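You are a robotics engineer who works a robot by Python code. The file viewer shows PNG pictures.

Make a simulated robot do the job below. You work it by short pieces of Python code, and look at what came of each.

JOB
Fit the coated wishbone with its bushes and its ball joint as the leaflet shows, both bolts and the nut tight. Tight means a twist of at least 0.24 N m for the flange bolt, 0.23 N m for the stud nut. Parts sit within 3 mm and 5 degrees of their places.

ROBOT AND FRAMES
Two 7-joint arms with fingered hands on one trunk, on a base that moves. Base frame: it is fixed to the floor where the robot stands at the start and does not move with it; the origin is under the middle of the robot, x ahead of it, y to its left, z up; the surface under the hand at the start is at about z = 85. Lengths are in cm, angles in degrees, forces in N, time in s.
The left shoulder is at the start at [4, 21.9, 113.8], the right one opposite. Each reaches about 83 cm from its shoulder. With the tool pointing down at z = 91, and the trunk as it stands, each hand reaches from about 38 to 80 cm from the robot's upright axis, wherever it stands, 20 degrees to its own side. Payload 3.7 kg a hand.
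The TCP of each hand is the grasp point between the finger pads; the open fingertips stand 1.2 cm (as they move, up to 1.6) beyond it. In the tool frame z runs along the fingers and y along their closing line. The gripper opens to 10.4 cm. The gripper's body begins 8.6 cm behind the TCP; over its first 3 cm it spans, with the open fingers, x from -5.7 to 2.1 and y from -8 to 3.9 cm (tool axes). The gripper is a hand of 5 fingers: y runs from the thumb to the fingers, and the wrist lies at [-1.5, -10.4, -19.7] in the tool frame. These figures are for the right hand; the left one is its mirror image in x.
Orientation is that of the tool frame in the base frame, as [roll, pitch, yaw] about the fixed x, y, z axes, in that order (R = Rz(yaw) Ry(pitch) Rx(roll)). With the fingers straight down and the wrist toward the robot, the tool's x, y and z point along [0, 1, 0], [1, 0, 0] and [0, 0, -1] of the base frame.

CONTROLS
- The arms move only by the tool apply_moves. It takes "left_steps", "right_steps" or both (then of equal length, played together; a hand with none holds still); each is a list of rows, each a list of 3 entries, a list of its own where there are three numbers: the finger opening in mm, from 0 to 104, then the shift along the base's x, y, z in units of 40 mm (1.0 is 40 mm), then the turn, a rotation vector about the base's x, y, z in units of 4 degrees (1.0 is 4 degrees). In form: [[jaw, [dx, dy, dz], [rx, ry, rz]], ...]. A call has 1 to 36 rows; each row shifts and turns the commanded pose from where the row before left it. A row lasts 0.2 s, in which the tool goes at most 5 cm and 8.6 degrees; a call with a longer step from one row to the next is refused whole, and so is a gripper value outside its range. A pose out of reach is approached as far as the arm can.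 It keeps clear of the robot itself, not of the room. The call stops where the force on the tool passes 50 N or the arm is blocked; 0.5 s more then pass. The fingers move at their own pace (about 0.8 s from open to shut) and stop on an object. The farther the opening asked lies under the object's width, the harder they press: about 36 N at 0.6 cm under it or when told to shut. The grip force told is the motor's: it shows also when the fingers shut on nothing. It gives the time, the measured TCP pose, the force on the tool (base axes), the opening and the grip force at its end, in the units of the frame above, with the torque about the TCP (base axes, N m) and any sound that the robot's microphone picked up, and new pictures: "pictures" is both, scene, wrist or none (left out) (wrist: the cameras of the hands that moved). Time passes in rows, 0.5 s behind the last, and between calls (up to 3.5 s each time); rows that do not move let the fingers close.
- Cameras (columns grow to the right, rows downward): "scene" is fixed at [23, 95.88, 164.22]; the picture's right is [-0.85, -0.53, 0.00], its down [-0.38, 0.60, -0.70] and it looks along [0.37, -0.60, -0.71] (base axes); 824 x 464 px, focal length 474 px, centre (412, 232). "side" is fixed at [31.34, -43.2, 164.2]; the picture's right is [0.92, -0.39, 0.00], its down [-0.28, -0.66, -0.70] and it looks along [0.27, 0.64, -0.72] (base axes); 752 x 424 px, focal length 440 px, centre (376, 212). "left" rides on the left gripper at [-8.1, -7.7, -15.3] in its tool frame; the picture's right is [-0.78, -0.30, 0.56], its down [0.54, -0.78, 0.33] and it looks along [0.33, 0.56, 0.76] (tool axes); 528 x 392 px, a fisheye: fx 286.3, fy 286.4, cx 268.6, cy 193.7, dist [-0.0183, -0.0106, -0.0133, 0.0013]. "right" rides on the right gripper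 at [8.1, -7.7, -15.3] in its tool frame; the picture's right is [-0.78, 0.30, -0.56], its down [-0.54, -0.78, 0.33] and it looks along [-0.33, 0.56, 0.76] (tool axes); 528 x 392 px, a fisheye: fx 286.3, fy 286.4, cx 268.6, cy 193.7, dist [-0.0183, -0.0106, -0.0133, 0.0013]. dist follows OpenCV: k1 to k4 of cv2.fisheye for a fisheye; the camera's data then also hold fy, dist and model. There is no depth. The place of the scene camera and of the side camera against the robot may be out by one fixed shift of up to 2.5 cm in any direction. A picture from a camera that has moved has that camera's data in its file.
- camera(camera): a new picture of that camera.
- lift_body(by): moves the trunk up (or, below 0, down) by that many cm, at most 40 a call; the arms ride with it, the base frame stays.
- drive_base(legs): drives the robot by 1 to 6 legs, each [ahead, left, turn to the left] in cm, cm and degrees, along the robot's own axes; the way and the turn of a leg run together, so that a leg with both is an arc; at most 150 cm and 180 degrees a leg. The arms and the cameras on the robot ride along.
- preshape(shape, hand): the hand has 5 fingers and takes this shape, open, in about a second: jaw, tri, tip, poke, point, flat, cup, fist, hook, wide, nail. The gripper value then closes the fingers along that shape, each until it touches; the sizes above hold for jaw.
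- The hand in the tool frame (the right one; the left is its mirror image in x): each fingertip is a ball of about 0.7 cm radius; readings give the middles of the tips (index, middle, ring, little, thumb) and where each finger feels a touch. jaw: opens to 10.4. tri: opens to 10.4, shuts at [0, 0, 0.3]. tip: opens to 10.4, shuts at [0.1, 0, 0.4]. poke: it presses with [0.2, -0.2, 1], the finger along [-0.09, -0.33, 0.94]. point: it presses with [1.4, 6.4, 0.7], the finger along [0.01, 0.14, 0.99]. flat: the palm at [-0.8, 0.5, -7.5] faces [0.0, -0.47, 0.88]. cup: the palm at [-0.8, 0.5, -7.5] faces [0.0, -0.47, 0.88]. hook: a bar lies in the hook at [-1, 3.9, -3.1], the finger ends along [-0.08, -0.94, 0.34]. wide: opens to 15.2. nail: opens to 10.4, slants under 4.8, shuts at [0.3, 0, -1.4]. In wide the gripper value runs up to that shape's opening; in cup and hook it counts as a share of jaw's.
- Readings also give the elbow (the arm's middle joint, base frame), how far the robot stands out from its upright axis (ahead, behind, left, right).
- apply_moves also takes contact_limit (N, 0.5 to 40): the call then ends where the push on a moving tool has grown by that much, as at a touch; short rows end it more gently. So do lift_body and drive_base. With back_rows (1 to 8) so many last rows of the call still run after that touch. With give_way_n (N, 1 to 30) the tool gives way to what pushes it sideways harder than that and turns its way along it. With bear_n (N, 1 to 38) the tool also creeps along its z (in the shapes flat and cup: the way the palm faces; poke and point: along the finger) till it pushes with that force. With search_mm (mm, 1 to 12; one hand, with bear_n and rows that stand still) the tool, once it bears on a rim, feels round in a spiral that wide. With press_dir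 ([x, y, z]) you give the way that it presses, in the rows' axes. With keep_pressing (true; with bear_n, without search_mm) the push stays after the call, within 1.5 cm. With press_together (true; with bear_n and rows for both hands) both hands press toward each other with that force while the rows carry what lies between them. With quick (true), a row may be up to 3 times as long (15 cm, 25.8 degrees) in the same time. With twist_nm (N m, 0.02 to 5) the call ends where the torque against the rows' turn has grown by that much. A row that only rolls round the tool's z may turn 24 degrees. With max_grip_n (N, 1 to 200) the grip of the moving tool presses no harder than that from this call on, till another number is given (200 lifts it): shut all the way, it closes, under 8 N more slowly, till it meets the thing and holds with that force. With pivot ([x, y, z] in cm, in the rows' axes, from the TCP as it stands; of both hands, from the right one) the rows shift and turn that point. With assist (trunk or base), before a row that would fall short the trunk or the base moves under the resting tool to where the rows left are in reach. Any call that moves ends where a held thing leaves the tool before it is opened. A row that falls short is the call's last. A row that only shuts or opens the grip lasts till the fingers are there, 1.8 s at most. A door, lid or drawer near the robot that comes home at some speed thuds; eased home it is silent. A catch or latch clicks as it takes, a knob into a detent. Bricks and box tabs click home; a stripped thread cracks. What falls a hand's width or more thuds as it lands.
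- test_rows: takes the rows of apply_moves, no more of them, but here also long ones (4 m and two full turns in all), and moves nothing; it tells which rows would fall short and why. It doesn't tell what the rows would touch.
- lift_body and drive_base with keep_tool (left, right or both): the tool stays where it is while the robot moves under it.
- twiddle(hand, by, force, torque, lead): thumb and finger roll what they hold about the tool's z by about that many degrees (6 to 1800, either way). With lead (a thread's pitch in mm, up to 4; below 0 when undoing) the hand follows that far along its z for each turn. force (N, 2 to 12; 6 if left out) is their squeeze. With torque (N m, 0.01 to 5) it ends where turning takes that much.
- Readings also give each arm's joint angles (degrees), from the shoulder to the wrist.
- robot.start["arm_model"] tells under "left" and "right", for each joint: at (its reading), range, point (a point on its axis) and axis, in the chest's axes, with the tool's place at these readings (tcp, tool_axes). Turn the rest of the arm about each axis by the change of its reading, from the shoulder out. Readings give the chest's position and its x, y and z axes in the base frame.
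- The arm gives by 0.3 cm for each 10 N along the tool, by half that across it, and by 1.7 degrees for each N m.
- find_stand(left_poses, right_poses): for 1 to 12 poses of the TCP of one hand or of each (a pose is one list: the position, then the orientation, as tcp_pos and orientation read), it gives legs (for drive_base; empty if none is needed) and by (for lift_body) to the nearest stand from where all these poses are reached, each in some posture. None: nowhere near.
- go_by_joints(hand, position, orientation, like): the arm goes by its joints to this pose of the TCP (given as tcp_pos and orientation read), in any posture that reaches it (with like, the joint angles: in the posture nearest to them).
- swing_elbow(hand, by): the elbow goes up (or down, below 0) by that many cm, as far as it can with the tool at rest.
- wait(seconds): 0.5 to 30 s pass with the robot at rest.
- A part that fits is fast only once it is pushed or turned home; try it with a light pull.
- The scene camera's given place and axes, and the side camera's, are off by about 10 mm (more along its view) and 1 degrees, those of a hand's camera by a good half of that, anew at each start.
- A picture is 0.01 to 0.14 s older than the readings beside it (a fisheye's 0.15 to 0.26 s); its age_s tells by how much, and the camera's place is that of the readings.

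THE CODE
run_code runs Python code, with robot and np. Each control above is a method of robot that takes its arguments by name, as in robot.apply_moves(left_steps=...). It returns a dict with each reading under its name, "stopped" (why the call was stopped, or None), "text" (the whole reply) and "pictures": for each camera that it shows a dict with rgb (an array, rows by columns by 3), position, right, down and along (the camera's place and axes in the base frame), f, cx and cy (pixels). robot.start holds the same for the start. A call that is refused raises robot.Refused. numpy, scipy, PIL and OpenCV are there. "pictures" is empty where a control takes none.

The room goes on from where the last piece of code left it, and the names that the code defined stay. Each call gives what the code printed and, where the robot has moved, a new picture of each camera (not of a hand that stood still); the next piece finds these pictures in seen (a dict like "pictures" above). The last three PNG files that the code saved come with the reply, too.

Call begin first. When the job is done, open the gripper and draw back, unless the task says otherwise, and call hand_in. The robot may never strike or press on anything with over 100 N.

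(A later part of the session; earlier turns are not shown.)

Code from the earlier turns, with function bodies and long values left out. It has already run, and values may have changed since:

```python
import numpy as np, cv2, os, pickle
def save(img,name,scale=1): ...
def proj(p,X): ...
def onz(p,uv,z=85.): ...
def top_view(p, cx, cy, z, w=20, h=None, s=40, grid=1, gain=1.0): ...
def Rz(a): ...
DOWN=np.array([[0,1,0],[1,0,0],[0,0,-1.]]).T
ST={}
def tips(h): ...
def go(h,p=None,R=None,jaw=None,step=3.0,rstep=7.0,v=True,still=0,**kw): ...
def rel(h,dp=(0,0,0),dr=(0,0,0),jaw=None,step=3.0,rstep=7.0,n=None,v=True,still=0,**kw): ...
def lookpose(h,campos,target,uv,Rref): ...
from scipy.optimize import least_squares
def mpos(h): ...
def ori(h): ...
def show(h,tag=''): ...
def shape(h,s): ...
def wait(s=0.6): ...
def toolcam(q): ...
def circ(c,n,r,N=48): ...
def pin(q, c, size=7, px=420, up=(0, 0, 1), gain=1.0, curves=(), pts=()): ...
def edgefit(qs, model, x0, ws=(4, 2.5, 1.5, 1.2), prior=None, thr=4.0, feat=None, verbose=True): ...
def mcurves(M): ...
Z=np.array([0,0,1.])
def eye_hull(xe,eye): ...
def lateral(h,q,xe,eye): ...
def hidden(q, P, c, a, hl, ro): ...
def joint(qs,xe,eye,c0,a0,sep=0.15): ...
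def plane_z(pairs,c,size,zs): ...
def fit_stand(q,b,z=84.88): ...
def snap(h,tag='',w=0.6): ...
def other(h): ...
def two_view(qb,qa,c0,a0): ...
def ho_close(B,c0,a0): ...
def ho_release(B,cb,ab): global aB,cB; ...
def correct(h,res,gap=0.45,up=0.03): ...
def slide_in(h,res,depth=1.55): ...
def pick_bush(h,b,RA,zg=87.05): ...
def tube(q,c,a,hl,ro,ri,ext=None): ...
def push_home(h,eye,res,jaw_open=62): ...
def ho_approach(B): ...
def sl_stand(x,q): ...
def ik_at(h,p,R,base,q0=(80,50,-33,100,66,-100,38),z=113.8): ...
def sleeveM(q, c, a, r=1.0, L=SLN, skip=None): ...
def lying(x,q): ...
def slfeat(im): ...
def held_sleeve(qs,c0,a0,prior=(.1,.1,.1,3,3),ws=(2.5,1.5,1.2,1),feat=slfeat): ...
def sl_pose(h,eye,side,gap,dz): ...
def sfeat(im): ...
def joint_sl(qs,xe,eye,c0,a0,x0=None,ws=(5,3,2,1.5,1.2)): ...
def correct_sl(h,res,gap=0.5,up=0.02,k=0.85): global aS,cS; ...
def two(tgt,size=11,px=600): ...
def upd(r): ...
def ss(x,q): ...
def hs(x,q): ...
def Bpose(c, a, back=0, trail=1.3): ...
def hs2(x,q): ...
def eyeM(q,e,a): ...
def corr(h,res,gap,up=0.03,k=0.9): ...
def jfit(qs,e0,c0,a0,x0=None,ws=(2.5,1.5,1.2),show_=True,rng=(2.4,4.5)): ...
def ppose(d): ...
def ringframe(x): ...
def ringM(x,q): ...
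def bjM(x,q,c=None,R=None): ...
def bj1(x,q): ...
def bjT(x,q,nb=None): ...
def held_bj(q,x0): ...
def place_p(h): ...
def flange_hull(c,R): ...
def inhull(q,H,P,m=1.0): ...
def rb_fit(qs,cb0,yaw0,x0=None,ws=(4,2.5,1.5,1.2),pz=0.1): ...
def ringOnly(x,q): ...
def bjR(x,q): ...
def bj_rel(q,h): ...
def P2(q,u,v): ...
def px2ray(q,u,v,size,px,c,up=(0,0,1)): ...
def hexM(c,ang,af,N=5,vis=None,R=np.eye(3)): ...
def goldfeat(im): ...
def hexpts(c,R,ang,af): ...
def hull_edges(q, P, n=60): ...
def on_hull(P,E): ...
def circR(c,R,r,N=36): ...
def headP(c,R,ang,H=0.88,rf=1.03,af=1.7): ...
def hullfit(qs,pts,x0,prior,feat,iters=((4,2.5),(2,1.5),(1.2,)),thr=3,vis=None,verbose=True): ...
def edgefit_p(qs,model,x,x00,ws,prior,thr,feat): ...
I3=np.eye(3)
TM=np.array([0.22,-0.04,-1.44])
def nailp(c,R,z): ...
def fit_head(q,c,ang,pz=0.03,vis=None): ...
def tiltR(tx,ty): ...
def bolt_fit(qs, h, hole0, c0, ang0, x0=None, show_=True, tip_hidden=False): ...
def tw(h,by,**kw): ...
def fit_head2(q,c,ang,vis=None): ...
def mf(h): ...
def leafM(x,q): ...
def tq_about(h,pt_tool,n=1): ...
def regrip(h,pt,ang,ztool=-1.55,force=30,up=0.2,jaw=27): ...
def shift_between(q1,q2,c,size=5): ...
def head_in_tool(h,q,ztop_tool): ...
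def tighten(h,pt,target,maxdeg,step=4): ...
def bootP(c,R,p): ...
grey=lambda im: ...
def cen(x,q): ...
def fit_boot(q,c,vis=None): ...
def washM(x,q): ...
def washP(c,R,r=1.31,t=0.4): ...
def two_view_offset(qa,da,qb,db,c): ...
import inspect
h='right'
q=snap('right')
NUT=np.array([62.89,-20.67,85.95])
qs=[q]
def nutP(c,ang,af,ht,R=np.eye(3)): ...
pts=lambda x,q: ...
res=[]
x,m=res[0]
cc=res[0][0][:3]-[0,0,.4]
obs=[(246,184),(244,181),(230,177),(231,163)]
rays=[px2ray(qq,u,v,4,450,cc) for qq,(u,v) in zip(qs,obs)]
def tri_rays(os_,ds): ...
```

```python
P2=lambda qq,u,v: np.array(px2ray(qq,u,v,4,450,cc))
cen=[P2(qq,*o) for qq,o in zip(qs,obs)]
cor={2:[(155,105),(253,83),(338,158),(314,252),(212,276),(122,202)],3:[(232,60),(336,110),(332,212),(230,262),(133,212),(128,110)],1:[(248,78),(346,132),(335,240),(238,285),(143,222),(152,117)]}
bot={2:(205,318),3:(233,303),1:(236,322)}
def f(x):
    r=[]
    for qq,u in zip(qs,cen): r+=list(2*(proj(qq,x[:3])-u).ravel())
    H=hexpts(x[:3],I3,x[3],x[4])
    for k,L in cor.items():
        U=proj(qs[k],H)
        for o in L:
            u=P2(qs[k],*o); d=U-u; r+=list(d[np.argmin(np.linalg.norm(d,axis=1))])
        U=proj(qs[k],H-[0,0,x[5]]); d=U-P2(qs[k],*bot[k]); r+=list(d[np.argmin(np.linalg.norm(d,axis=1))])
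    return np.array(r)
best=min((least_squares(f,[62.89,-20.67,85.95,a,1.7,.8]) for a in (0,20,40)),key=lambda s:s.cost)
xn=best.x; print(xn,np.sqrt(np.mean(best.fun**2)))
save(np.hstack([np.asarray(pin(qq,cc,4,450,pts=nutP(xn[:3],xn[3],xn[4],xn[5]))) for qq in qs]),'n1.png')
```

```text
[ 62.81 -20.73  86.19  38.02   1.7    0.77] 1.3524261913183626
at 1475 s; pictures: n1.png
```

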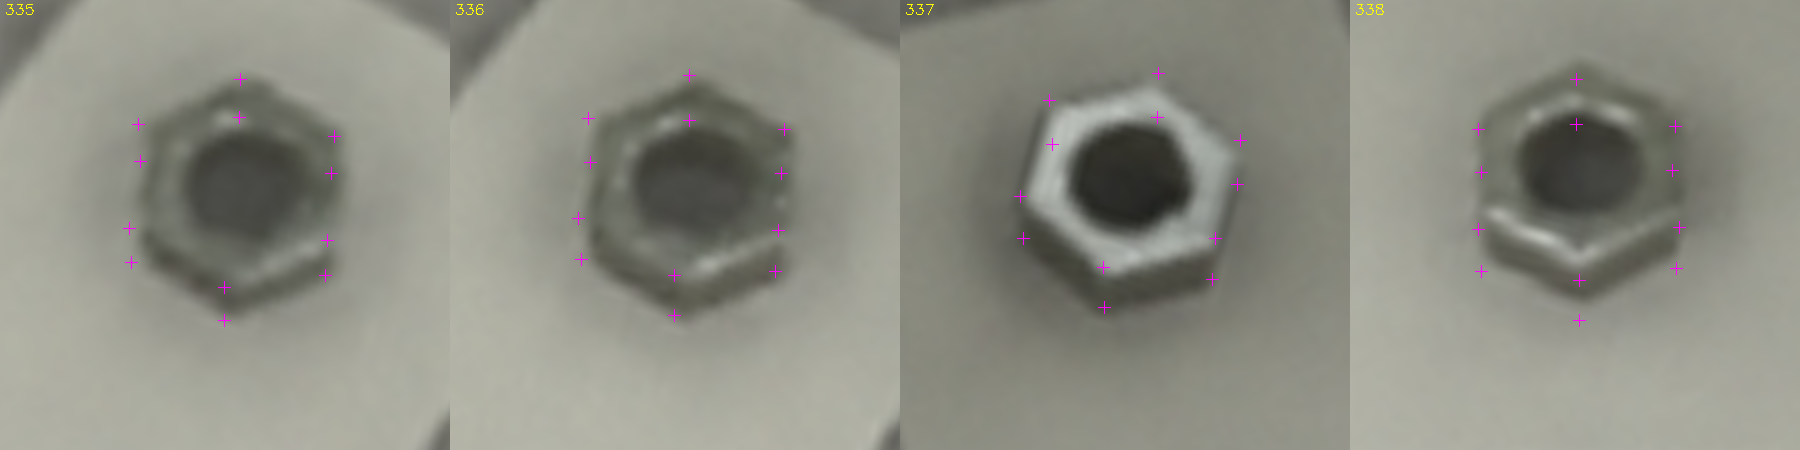

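```python
NUT=np.array([62.85,-20.73,86.1]); Rn=Rz(-22)@DOWN
go(h,[62.9,-20.7,90.5],Rn,jaw=27,v=False)
p=NUT-Rn@np.array([TM[0],TM[1],0]); p[2]=86.3
go(h,p,Rn,jaw=27,step=1.0,still=1)
q=snap('right'); print(ST['right_fingertips'])
print('tips base',tips(h)[[0,4]])
tp=tips(h)
save(pin(q,NUT,7,700,pts=np.vstack([nutP(NUT,38,1.7,.8),tp[[0,4]]])),'n1.png')
```

```text
R p [ 62.8  -20.95  86.3 ] dm [-0.    0.01 -0.02] o [-180.   -0.   68.] F [-0.9  0.1 -0.8] T [ 0.03 -0.01 -0.01] op 2.6 g 0.0 right joints allow a turn about the tool's z of: [130.0, -190.0]
[[0.17, 2.06, -1.29], [-0.9, -0.36, -4.72], [-2.46, -0.7, -5.5], [-3.59, -0.75, -6.22], [0.18, -2.1, -1.43]]
tips base [[ 64.78 -21.56  87.59]
 [ 60.92 -19.99  87.73]]
at 1481 s; pictures: scene, right, side, n1.png
```

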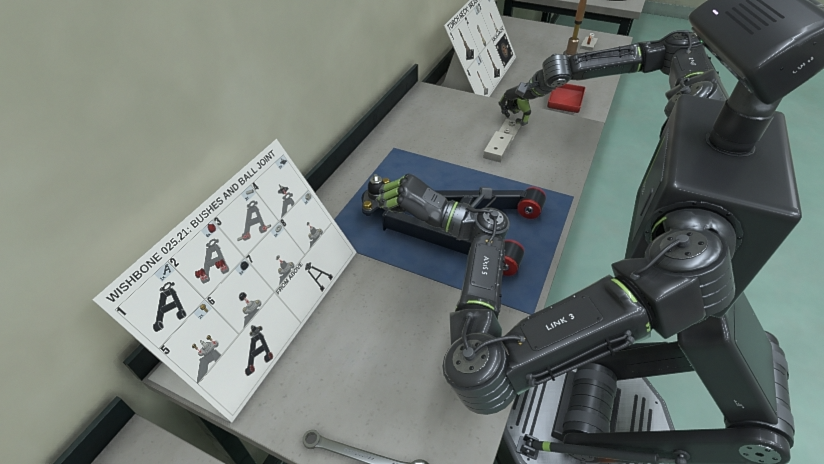

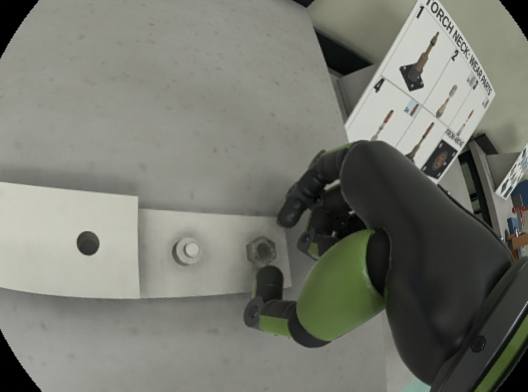

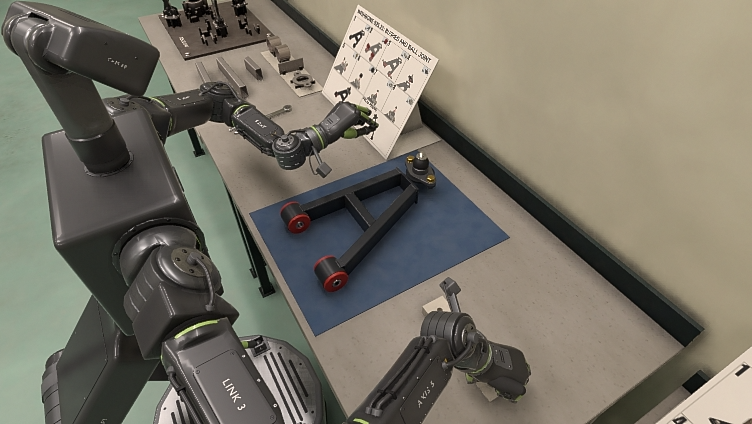

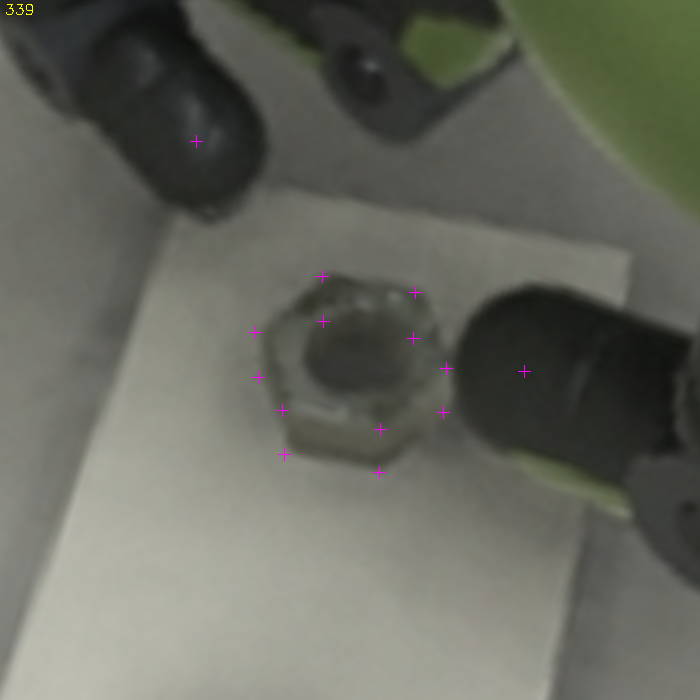

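```python
rel(h,[0,0,-0.9],n=3,contact_limit=2.2)
r=rel(h,[0,0,-1.2],n=10,contact_limit=2.2)
q=snap('right'); tp=tips(h); print(ST['right_fingertips'],tp[[0,4]],mpos(h))
save(pin(q,NUT,7,700,pts=np.vstack([nutP(NUT,38,1.7,.8),tp[[0,4]]])),'n1.png'); show(h)
```

```text
R p [ 62.8  -20.92  85.41] dm [0.01 0.11 0.04] o [-180.    -0.1   68. ] F [ 0.8 -0.3  0. ] T [-0.04 -0.02  0.03] op 2.6 g 0.1 right joints allow a turn about the tool's z of: [130.0, -190.0]
 R p [ 62.8  -20.92  84.68] dm [ 0.12 -0.05  0.  ] o [-180.    -0.1   68. ] F [ 0.4 -0.8  0.5] T [-0.01  0.01  0.02] op 2.6 g 0.1 right_touch: [[0.61, 1.53, -0.69], -, -, -, -] | right joints allow a turn about the tool's z of: [130.0, -190.0] | stopped in row 9 (right hand): the force on the tool changed by as much as was asked; the commanded pose now lies on the row's line, as far along as the tool got
[[0.25, 2.19, -1.4], [-0.9, -0.36, -4.72], [-2.46, -0.7, -5.5], [-3.59, -0.75, -6.22], [0.18, -2.1, -1.43]] [[ 64.93 -21.52  86.08]
 [ 60.93 -19.97  86.11]] [ 62.88 -20.99  84.66]
 R p [ 62.8  -20.92  84.68] dm [ 0.08 -0.07 -0.02] o [-180.    -0.1   68. ] F [0.5 0.8 1.1] T [-0.02  0.01 -0.02] op 2.76 g 0.1 left_mean force: [-0.04, -0.18, 0.06] | right_mean force: [0.14, 0.39, 0.76] | right_touch: [[0.55, 1.8, -0.67], -, -, -, -]
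at 1485 s; pictures: scene, right, side, n1.png
```

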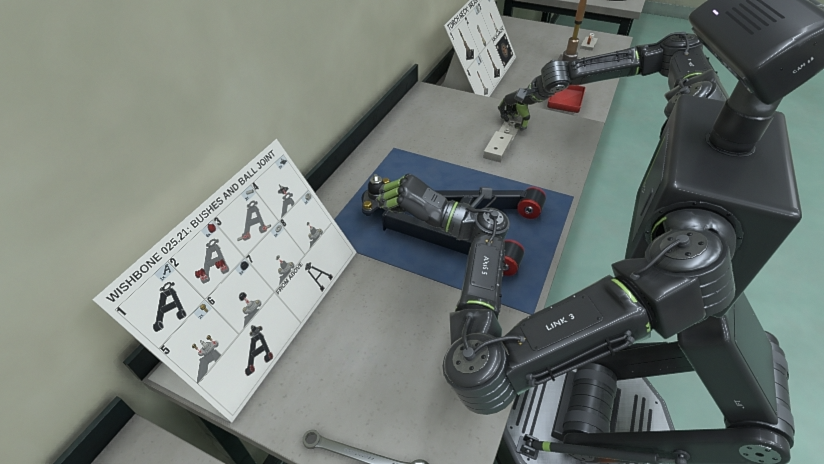

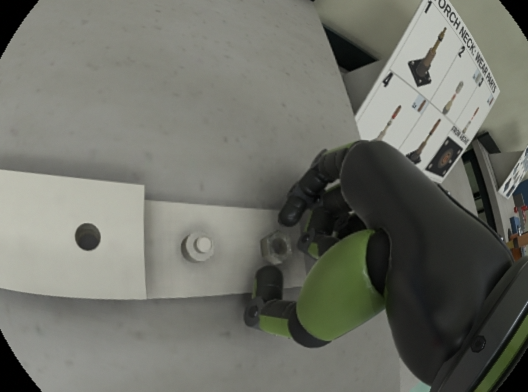

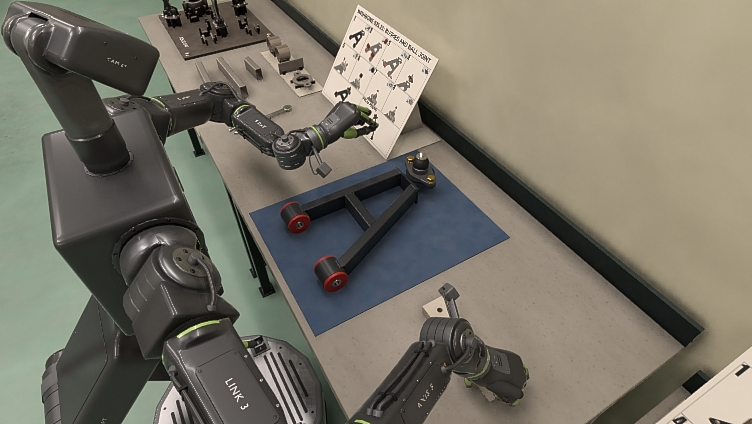

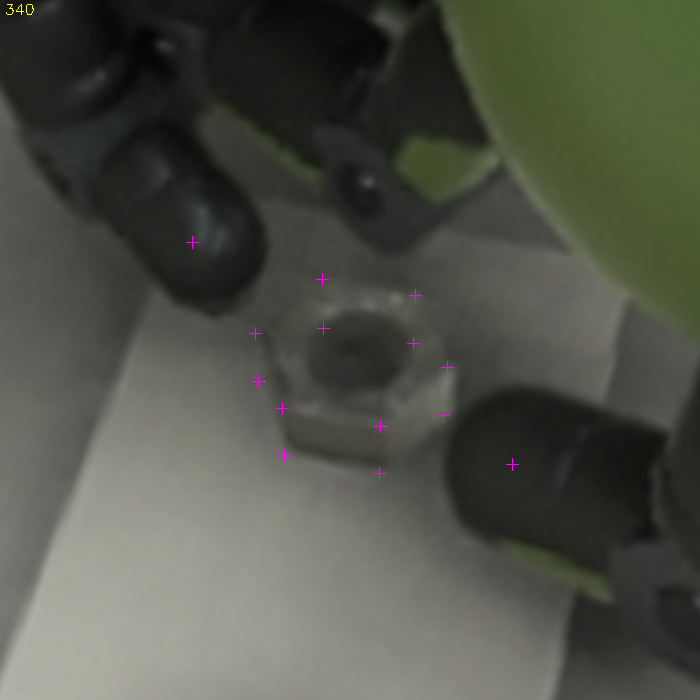

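```python
r=rel(h,jaw=0,n=4,max_grip_n=5,bear_n=2.5)
print(ST['right_fingertips'])
r=rel(h,[0,0,0.4],n=3,still=2); print(ST['right_fingertips'])
q=snap('right'); tp=tips(h)
save(pin(q,NUT,7,700,pts=tp[[0,4]]),'n1.png'); show(h)
```

```text
R p [ 62.89 -20.94  84.65] dm [0. 0. 0.] o [-180.    -0.1   68. ] F [-0.4  0.   3.9] T [-0.05 -0.07  0.  ] op 1.26 g 4.6 left_mean force: [0.02, 0.2, 0.03] | right_mean force: [0.19, -0.09, 2.31] | right_touch: [[0.28, 1.0, -1.03], -, -, -, [0.19, -0.97, -1.2]] | right joints allow a turn about the tool's z of: [130.0, -190.0]
[[0.28, 1.32, -1.4], [-0.87, -0.36, -5.56], [-2.52, -0.6, -6.36], [-3.61, -0.74, -6.91], [0.33, -1.45, -1.54]]
 R p [ 62.86 -20.91  84.95] dm [-0.03  0.02 -0.11] o [-179.9   -0.1   68. ] F [-0.7  0.4  0.4] T [ 0.01 -0.01  0.01] op 1.2 g 4.8 left_mean force: [0.24, -0.07, -0.26] | right_mean force: [0.19, -0.02, 0.27] | right_touch: [[0.26, 0.82, -1.28], -, -, -, [0.21, -0.91, -1.44]] | right joints allow a turn about the tool's z of: [130.0, -190.0]
[[0.32, 1.32, -1.25], [-0.94, -0.38, -5.7], [-2.52, -0.41, -6.39], [-3.62, -0.56, -6.88], [0.33, -1.45, -1.54]]
 R p [ 62.86 -20.91  84.95] dm [-0.01  0.04 -0.1 ] o [-179.9   -0.1   68. ] F [ 0.2 -0.3 -0.7] T [ 0.03  0.   -0.01] op 1.23 g 4.8 left_mean force: [0.27, 0.21, -0.06] | right_mean force: [-0.18, 0.22, -0.28] | right_touch: [[0.19, 0.8, -1.3], -, -, -, [0.26, -0.89, -1.42]]
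at 1489 s; pictures: scene, right, side, n1.png
```

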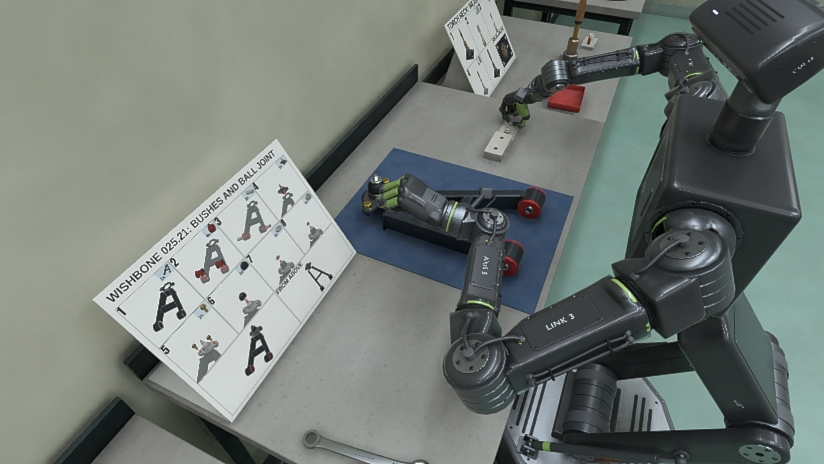

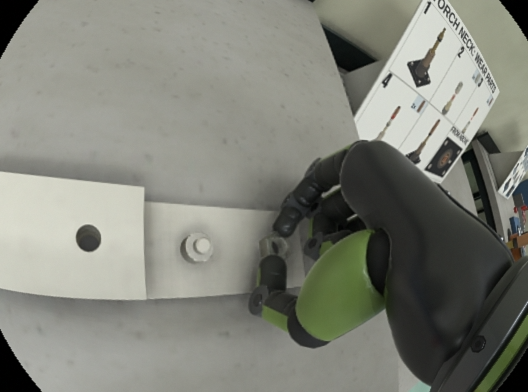

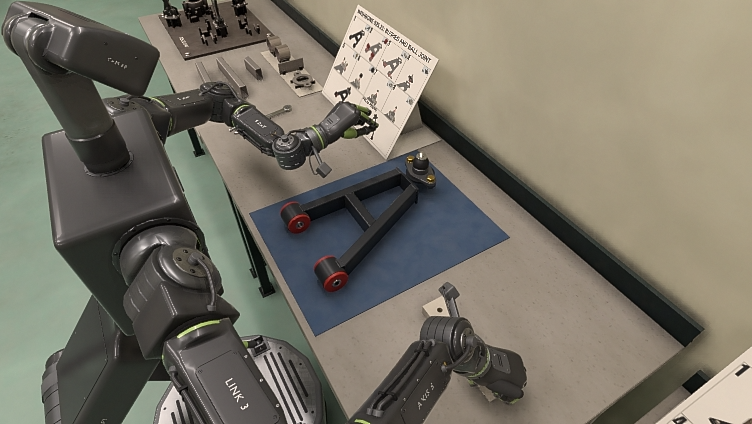

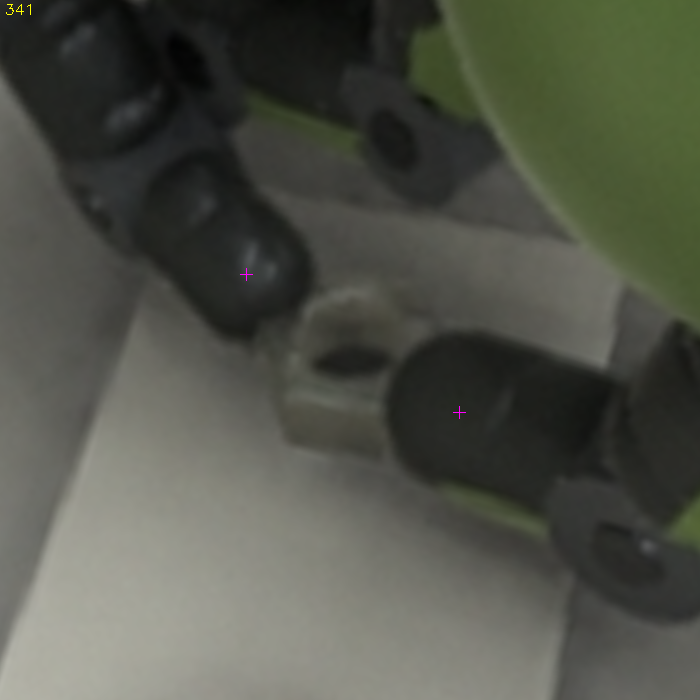

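```python
r=rel(h,[0,0,0.8],n=4,still=1); print(ST['right_fingertips'])
r=rel(h,[0,0,1.2],n=3,still=1); print(ST['right_fingertips'])
q1=snap('right'); wait(3); q2=snap('right'); print(ST['right_fingertips']); show(h)
c=mpos(h)+ori(h)@[0.25,-0.05,-1.1]
save(np.hstack([np.asarray(pin(qq,c,5,600,gain=1.3)) for qq in (q1,q2)]),'n1.png')
```

```text
R p [ 62.83 -20.92  85.75] dm [-0.06 -0.    0.01] o [-179.9   -0.1   68. ] F [-0.4  0.6 -0.2] T [-0.03 -0.01  0.03] op 1.24 g 5.3 right_touch: [[0.28, 0.77, -1.41], -, -, -, [0.15, -0.85, -1.49]] | right joints allow a turn about the tool's z of: [130.0, -190.0]
[[0.29, 1.25, -1.38], [-0.94, -0.38, -5.7], [-2.52, -0.41, -6.39], [-3.62, -0.56, -6.88], [0.19, -1.5, -1.45]]
 R p [ 62.83 -20.93  86.94] dm [ 0.   -0.05 -0.03] o [-179.9   -0.1   67.9] F [ 0.7 -0.5 -0.2] T [0.   0.02 0.01] op 1.24 g 4.8 right_touch: [[0.3, 0.86, -1.42], -, -, -, [0.16, -0.93, -1.61]] | right joints allow a turn about the tool's z of: [130.0, -190.0]
[[0.29, 1.25, -1.38], [-0.94, -0.38, -5.7], [-2.52, -0.41, -6.39], [-3.62, -0.56, -6.88], [0.19, -1.5, -1.45]]
[[0.29, 1.25, -1.38], [-0.94, -0.38, -5.7], [-2.52, -0.41, -6.39], [-3.62, -0.56, -6.88], [0.19, -1.5, -1.45]]
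 R p [ 62.83 -20.93  86.94] dm [ 0.01 -0.02 -0.04] o [-179.9   -0.1   67.9] F [0.2 0.1 0.8] T [ 0.02 -0.03  0.03] op 1.24 g 4.8 left_mean force: [-0.26, 0.04, -0.24] | right_mean force: [0.17, 0.28, -0.6] | right_touch: [[0.26, 0.79, -1.5], -, -, -, [0.17, -0.88, -1.47]]
at 1495 s; pictures: scene, right, side, n1.png
```

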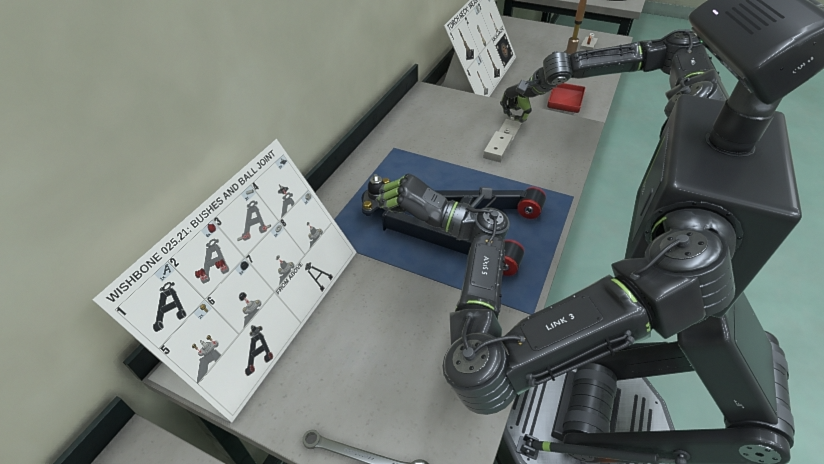

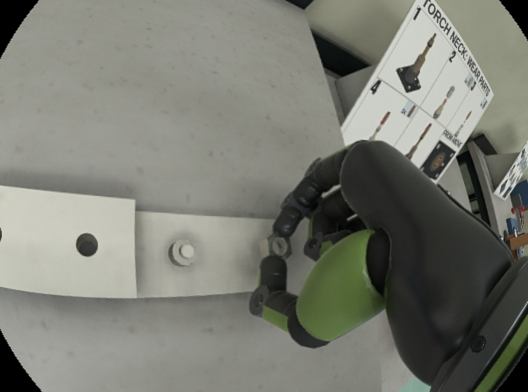

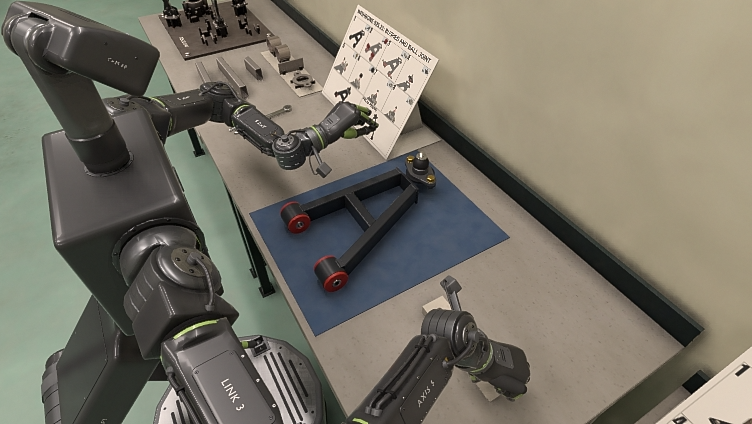

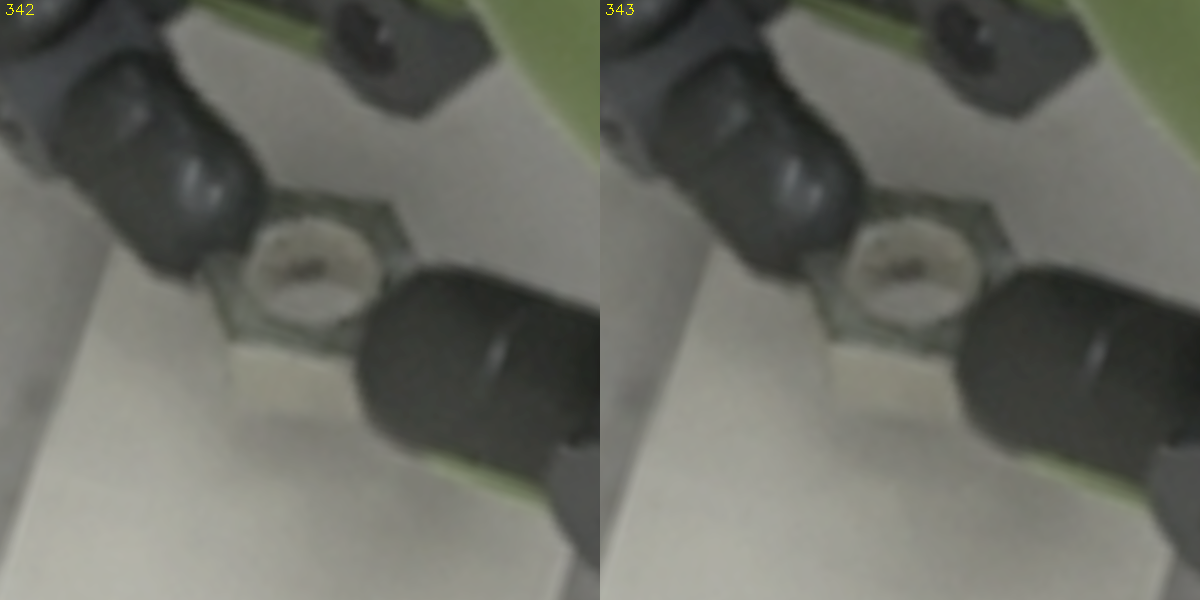

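```python
rel(h,[0,0,4],n=5,v=False)
go(h,[63,-18,101],Rz(-10)@DOWN,step=1.5,rstep=3)
go(h,[74.5,24,101],Rz(50)@DOWN,step=1.5,rstep=3)
NT=np.array([0.22,-0.06,-1.2])
Rs=Rz(60)@DOWN
p=np.array([74.68,31.2,0])-Rs@[NT[0],NT[1],0]; p[2]=99.5
go(h,p,Rs,step=1.0,rstep=3); p[2]=97.4; go(h,p,Rs,step=0.6,still=1,contact_limit=2)
qa=snap('right'); qb=snap('left',w=0); print(ST['right_fingertips'])
c=np.array([74.6,31.4,97.6])
save(np.hstack([np.asarray(pin(qq,c,6,700,gain=1.2)) for qq in (qa,qb)]),'n1.png')
```

```text
R p [ 62.99 -18.01 101.01] dm [-0.08 -0.04  0.07] o [180.   0.  80.] F [-0.2 -0.2  0.3] T [-0.02  0.03  0.  ] op 1.24 g 5.1 right_touch: [[0.29, 0.85, -1.4], -, -, -, [0.15, -0.85, -1.52]] | right joints allow a turn about the tool's z of: [50.0, -120.0]
 R p [ 74.49  24.03 101.03] dm [-0.06  0.17  0.16] o [179.9   0.  140. ] F [ 0.2 -0.1 -0.8] T [-0.01  0.   -0.03] op 1.24 g 5.6 right_touch: [[0.25, 0.82, -1.43], -, -, -, [0.21, -0.85, -1.56]] | right joints allow a turn about the tool's z of: [110.0, -40.0]
 R p [74.88 31.15 99.49] dm [-0.13  0.02 -0.06] o [180.  -0. 150.] F [-0.9 -0.1 -0.6] T [0.06 0.01 0.03] op 1.24 g 5.0 right_touch: [[0.35, 0.77, -1.4], -, -, -, [0.31, -0.83, -1.48]] | right joints allow a turn about the tool's z of: [100.0, -20.0]
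 R p [74.88 31.13 97.39] dm [-0.13 -0.03 -0.04] o [180.  -0. 150.] F [-0.7  0.2 -0.5] T [-0.02 -0.02  0.  ] op 1.24 g 4.8 right_touch: [[0.35, 0.81, -1.39], -, -, -, [0.18, -0.93, -1.53]] | right joints allow a turn about the tool's z of: [100.0, -20.0]
[[0.29, 1.25, -1.38], [-0.94, -0.38, -5.7], [-2.52, -0.41, -6.39], [-3.62, -0.56, -6.88], [0.19, -1.5, -1.45]]
at 1509 s; pictures: scene, right, side, n1.png
```

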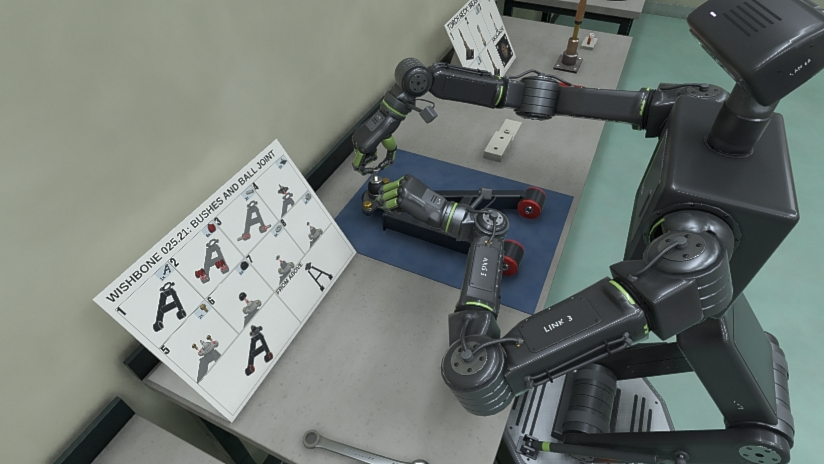

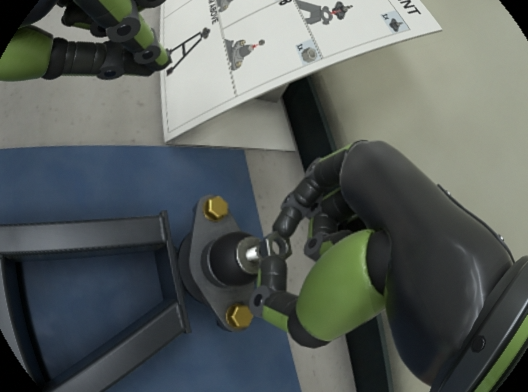

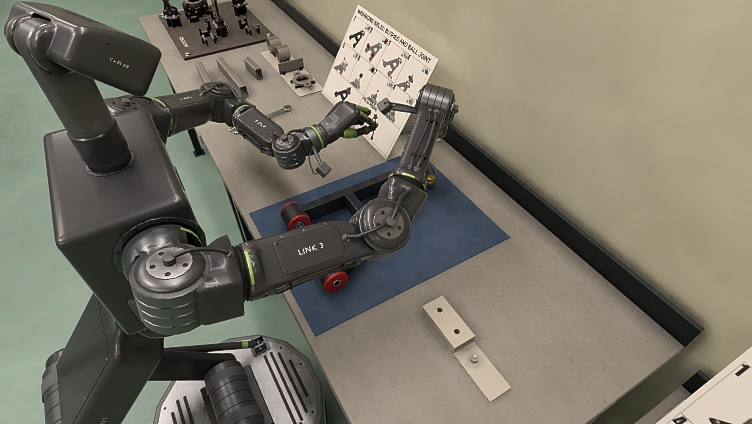

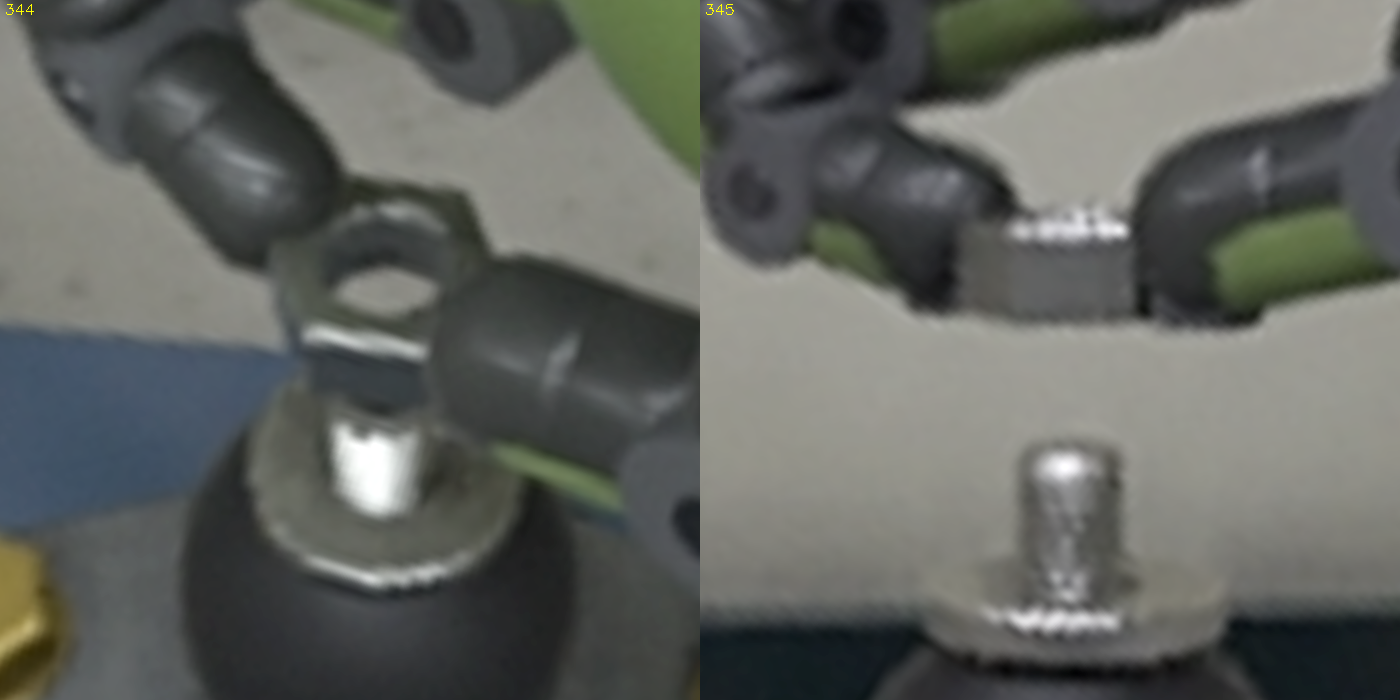

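```python
c=np.array([74.6,31.4,97.6])
A=lambda u,v: np.array(px2ray(qa,u,v,6,700,c)); B=lambda u,v: np.array(px2ray(qb,u-700,v,6,700,c))
# left cam: stud top centre, nut bottom centre
print('tool nut guess', mpos(h)+ori(h)@[0.22,-0.06,-1.55])
zt=(mpos(h)+ori(h)@[0.22,-0.06,-1.55])[2]
for z in (zt-0.1,zt,zt+0.1): 
    print(z,'bore',onz(qa,A(383,258),z),'stud base',onz(qa,A(374,470),z-3.11))
nc=onz(qa,A(383,258),zt); sb=onz(qa,A(374,470),zt-3.11)
cv=[circ(nc,Z,0.55),circ(sb,Z,0.45),circ(sb,Z,1.31),circ(sb+[0,0,1.25],Z,0.42)]
save(np.hstack([np.asarray(pin(qq,c,6,700,gain=1.2,curves=cv,pts=nutP(nc,60,1.7,0.8))) for qq in (qa,qb)]),'n1.png')
```

```text
tool nut guess [74.51 31.17 98.91]
98.81001097970058 bore [74.71 31.15 98.81] stud base [74.65 31.18 95.7 ]
98.91001097970057 bore [74.63 31.13 98.91] stud base [74.59 31.17 95.8 ]
99.01001097970057 bore [74.55 31.12 99.01] stud base [74.53 31.15 95.9 ]
at 1509 s; pictures: n1.png
```

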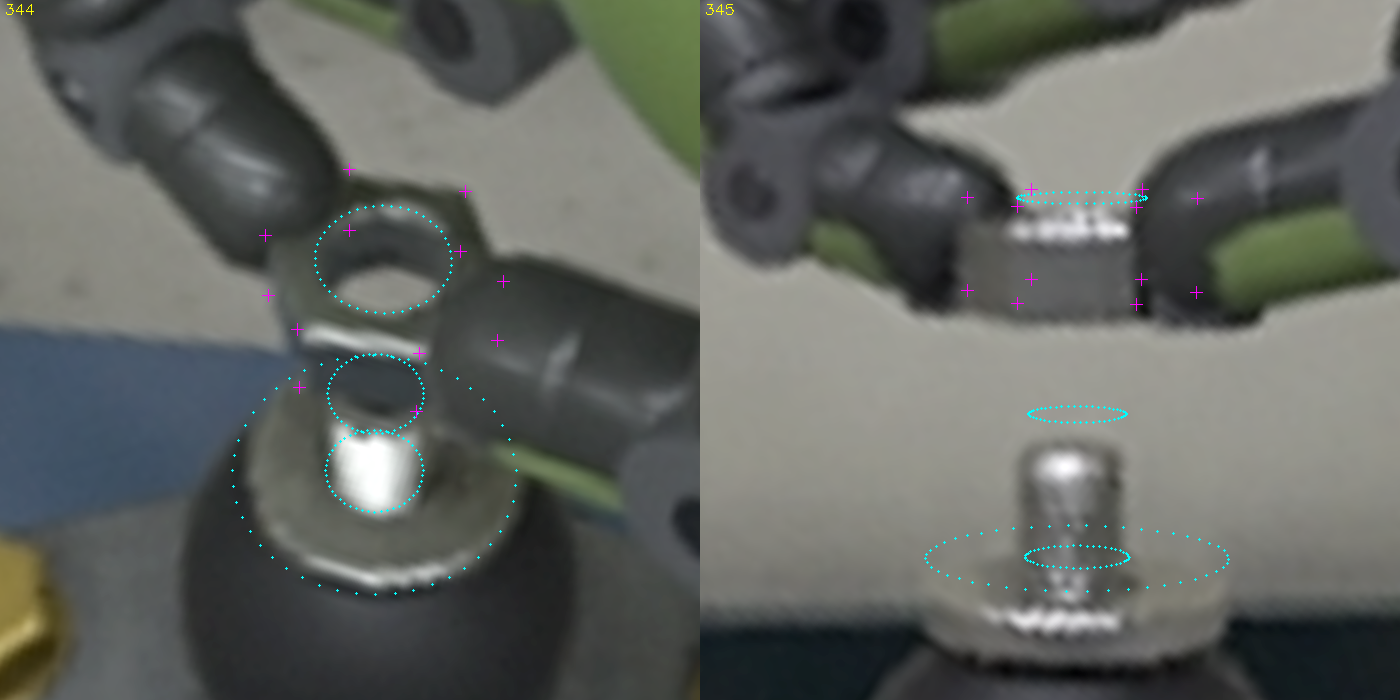

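```python
rel(h,[-0.02,0.03,-0.8],n=4,contact_limit=1.8,still=1)
qa=snap('right'); qb=snap('left',w=0)
im1=np.hstack([np.asarray(pin(qq,c-[0,0,.6],5,600,gain=1.2)) for qq in (qa,qb)])
save(im1,'n1.png'); print(mpos(h))
```

```text
R p [74.84 31.15 96.59] dm [-0.09 -0.05 -0.02] o [179.9  -0.  150. ] F [ 0.1 -0.3  0.3] T [0.02 0.   0.01] op 1.24 g 4.9 right_touch: [[0.25, 0.78, -1.42], -, -, -, [0.18, -0.88, -1.53]] | right joints allow a turn about the tool's z of: [100.0, -20.0]
[74.75 31.09 96.61]
at 1511 s; pictures: scene, right, side, n1.png
```

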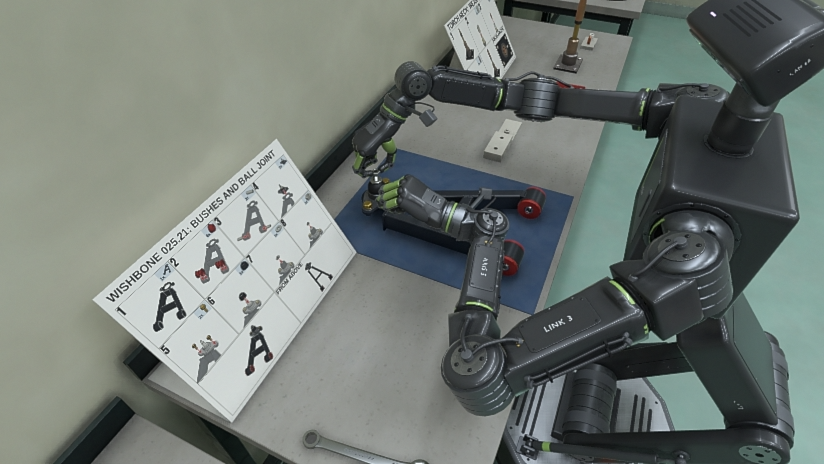

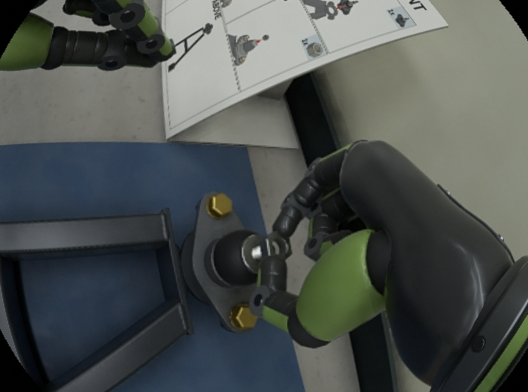

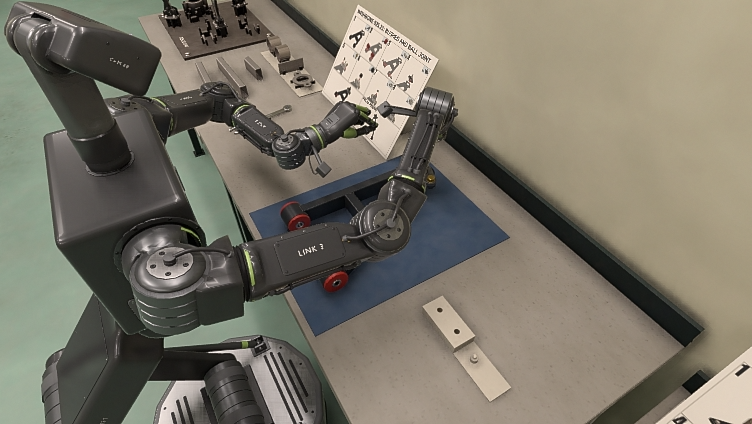

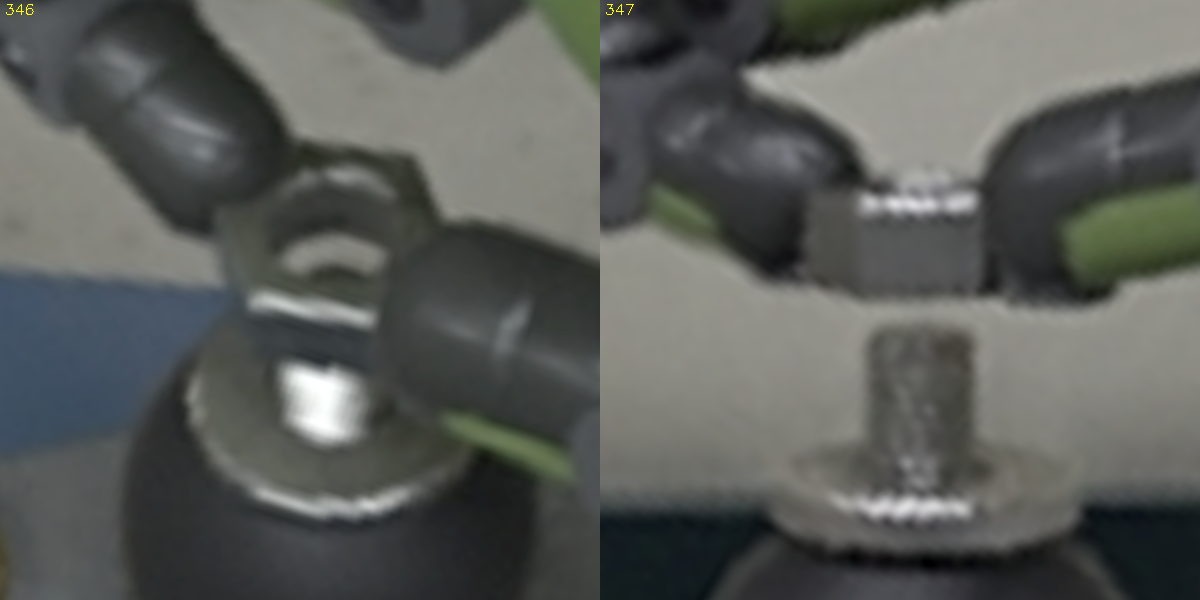

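```python
r=rel(h,[0,0,-0.9],n=12,contact_limit=1.8)
print([l for l in r['text'].split('\n') if l.startswith('heard')])
qa=snap('right'); qb=snap('left',w=0); show(h); print(ST['right_fingertips'])
im1=np.hstack([np.asarray(pin(qq,c-[0,0,.6],5,600,gain=1.2)) for qq in (qa,qb)])
save(im1,'n1.png'); print(mpos(h))
```

```text
R p [74.84 31.15 96.16] dm [-0.17 -0.06  0.  ] o [179.9  -0.  150. ] F [-0.4 -0.6  0.7] T [ 0.01 -0.01 -0.01] op 1.23 g 4.5 right_touch: [[-0.1, 0.78, -0.82], -, -, -, [-0.13, -0.91, -0.79]] | right joints allow a turn about the tool's z of: [100.0, -20.0] | stopped in row 8 (right hand): the force on the tool changed by as much as was asked; the commanded pose now lies on the row's line, as far along as the tool got
[]
 R p [74.84 31.15 96.16] dm [-0.17 -0.06  0.  ] o [179.9  -0.  150. ] F [-0.3 -0.5  1. ] T [0.01 0.01 0.01] op 1.23 g 4.6 left_mean force: [0.05, -0.06, 0.11] | right_mean force: [0.03, -0.69, 0.99] | right_touch: [[-0.08, 0.78, -0.91], -, -, -, [-0.16, -0.89, -0.87]]
[[0.24, 1.16, -1.36], [-0.94, -0.38, -5.7], [-2.52, -0.45, -6.37], [-3.62, -0.56, -6.88], [0.19, -1.5, -1.45]]
[74.67 31.09 96.16]
at 1514 s; pictures: scene, right, side, n1.png
```

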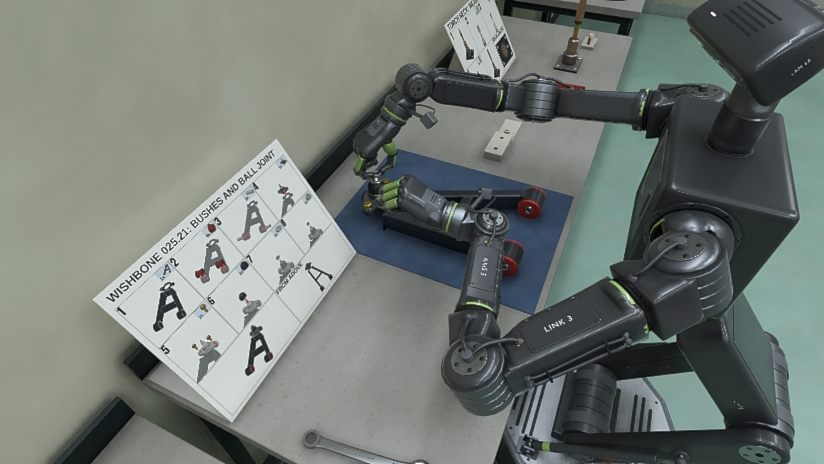

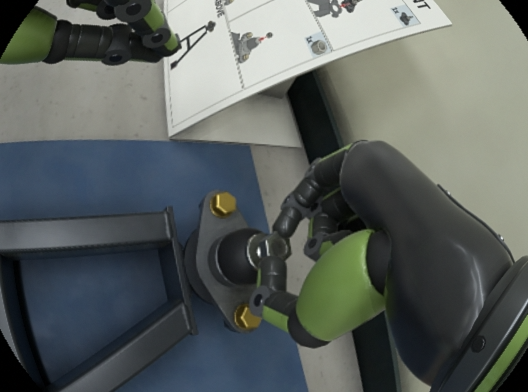

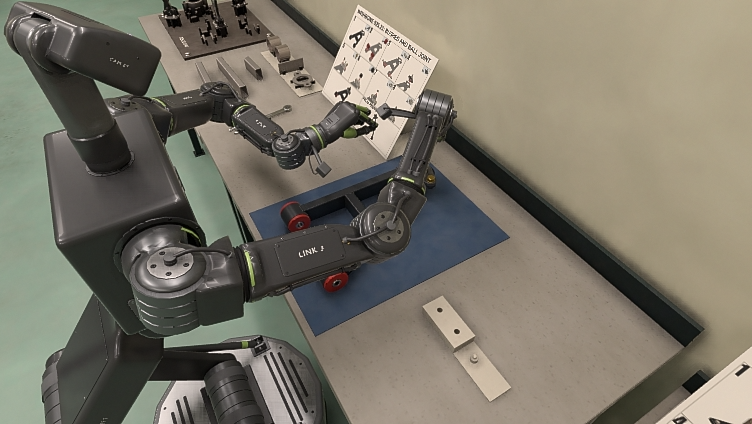

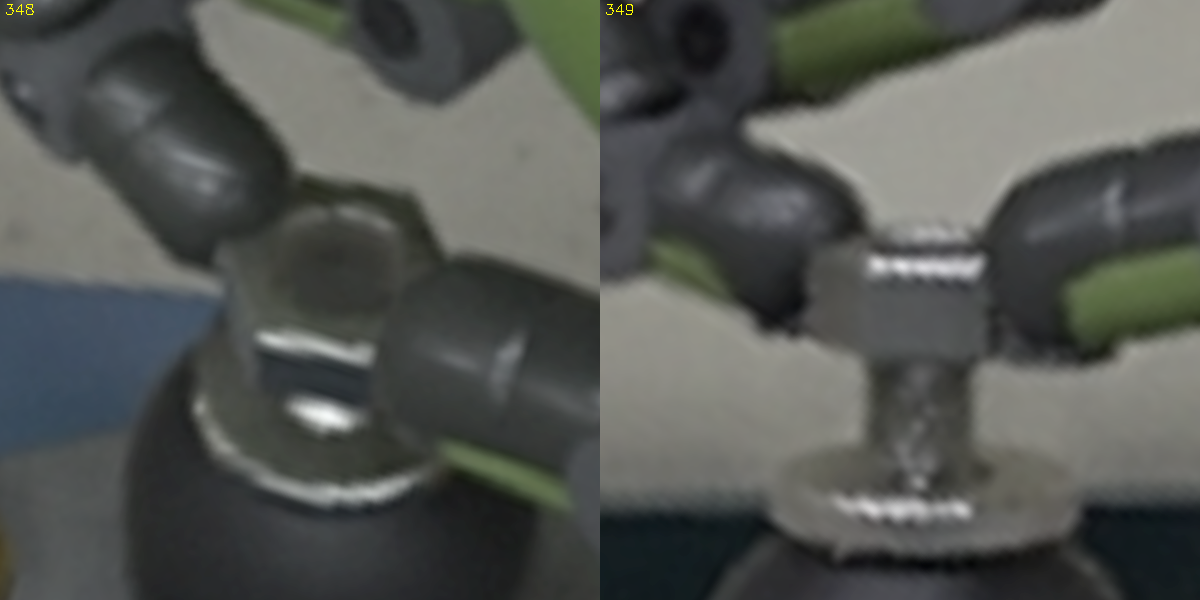

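```python
NP=np.array([0.16,-0.1,-1.1])
r=rel(h,[0,0,0],[0,0,-60],n=15,pivot=list(map(float,ori(h)@NP)),bear_n=1.5)
print([l for l in r['text'].split('\n') if l.startswith('heard')])
qa=snap('right'); qb=snap('left',w=0); show(h); print(ST['right_fingertips'])
im1=np.hstack([np.asarray(pin(qq,c-[0,0,.6],5,600,gain=1.2)) for qq in (qa,qb)])
save(im1,'n1.png'); print(mpos(h))
```

```text
R p [74.54 30.89 96.21] dm [0. 0. 0.] o [180.    0.3  89.8] F [-0.2 -0.2  0. ] T [-0.03 -0.03  0.01] op 1.24 g 4.9 right_touch: [[-0.09, 0.69, -0.83], -, -, -, [-0.06, -1.01, -0.86]] | right joints allow a turn about the tool's z of: [40.0, -80.0]
[]
 R p [74.54 30.89 96.21] dm [ 0.01 -0.01  0.  ] o [180.    0.3  89.8] F [0.3 1.1 1. ] T [-0.03  0.02  0.03] op 1.24 g 5.1 left_mean force: [0.18, 0.26, -0.02] | right_mean force: [-0.22, 0.01, 0.53] | right_touch: [[-0.06, 0.64, -0.92], -, -, -, [-0.09, -0.97, -0.83]]
[[0.24, 1.16, -1.36], [-0.94, -0.38, -5.7], [-2.52, -0.45, -6.37], [-3.62, -0.56, -6.88], [0.19, -1.5, -1.45]]
[74.55 30.88 96.21]
at 1518 s; pictures: scene, right, side, n1.png
```

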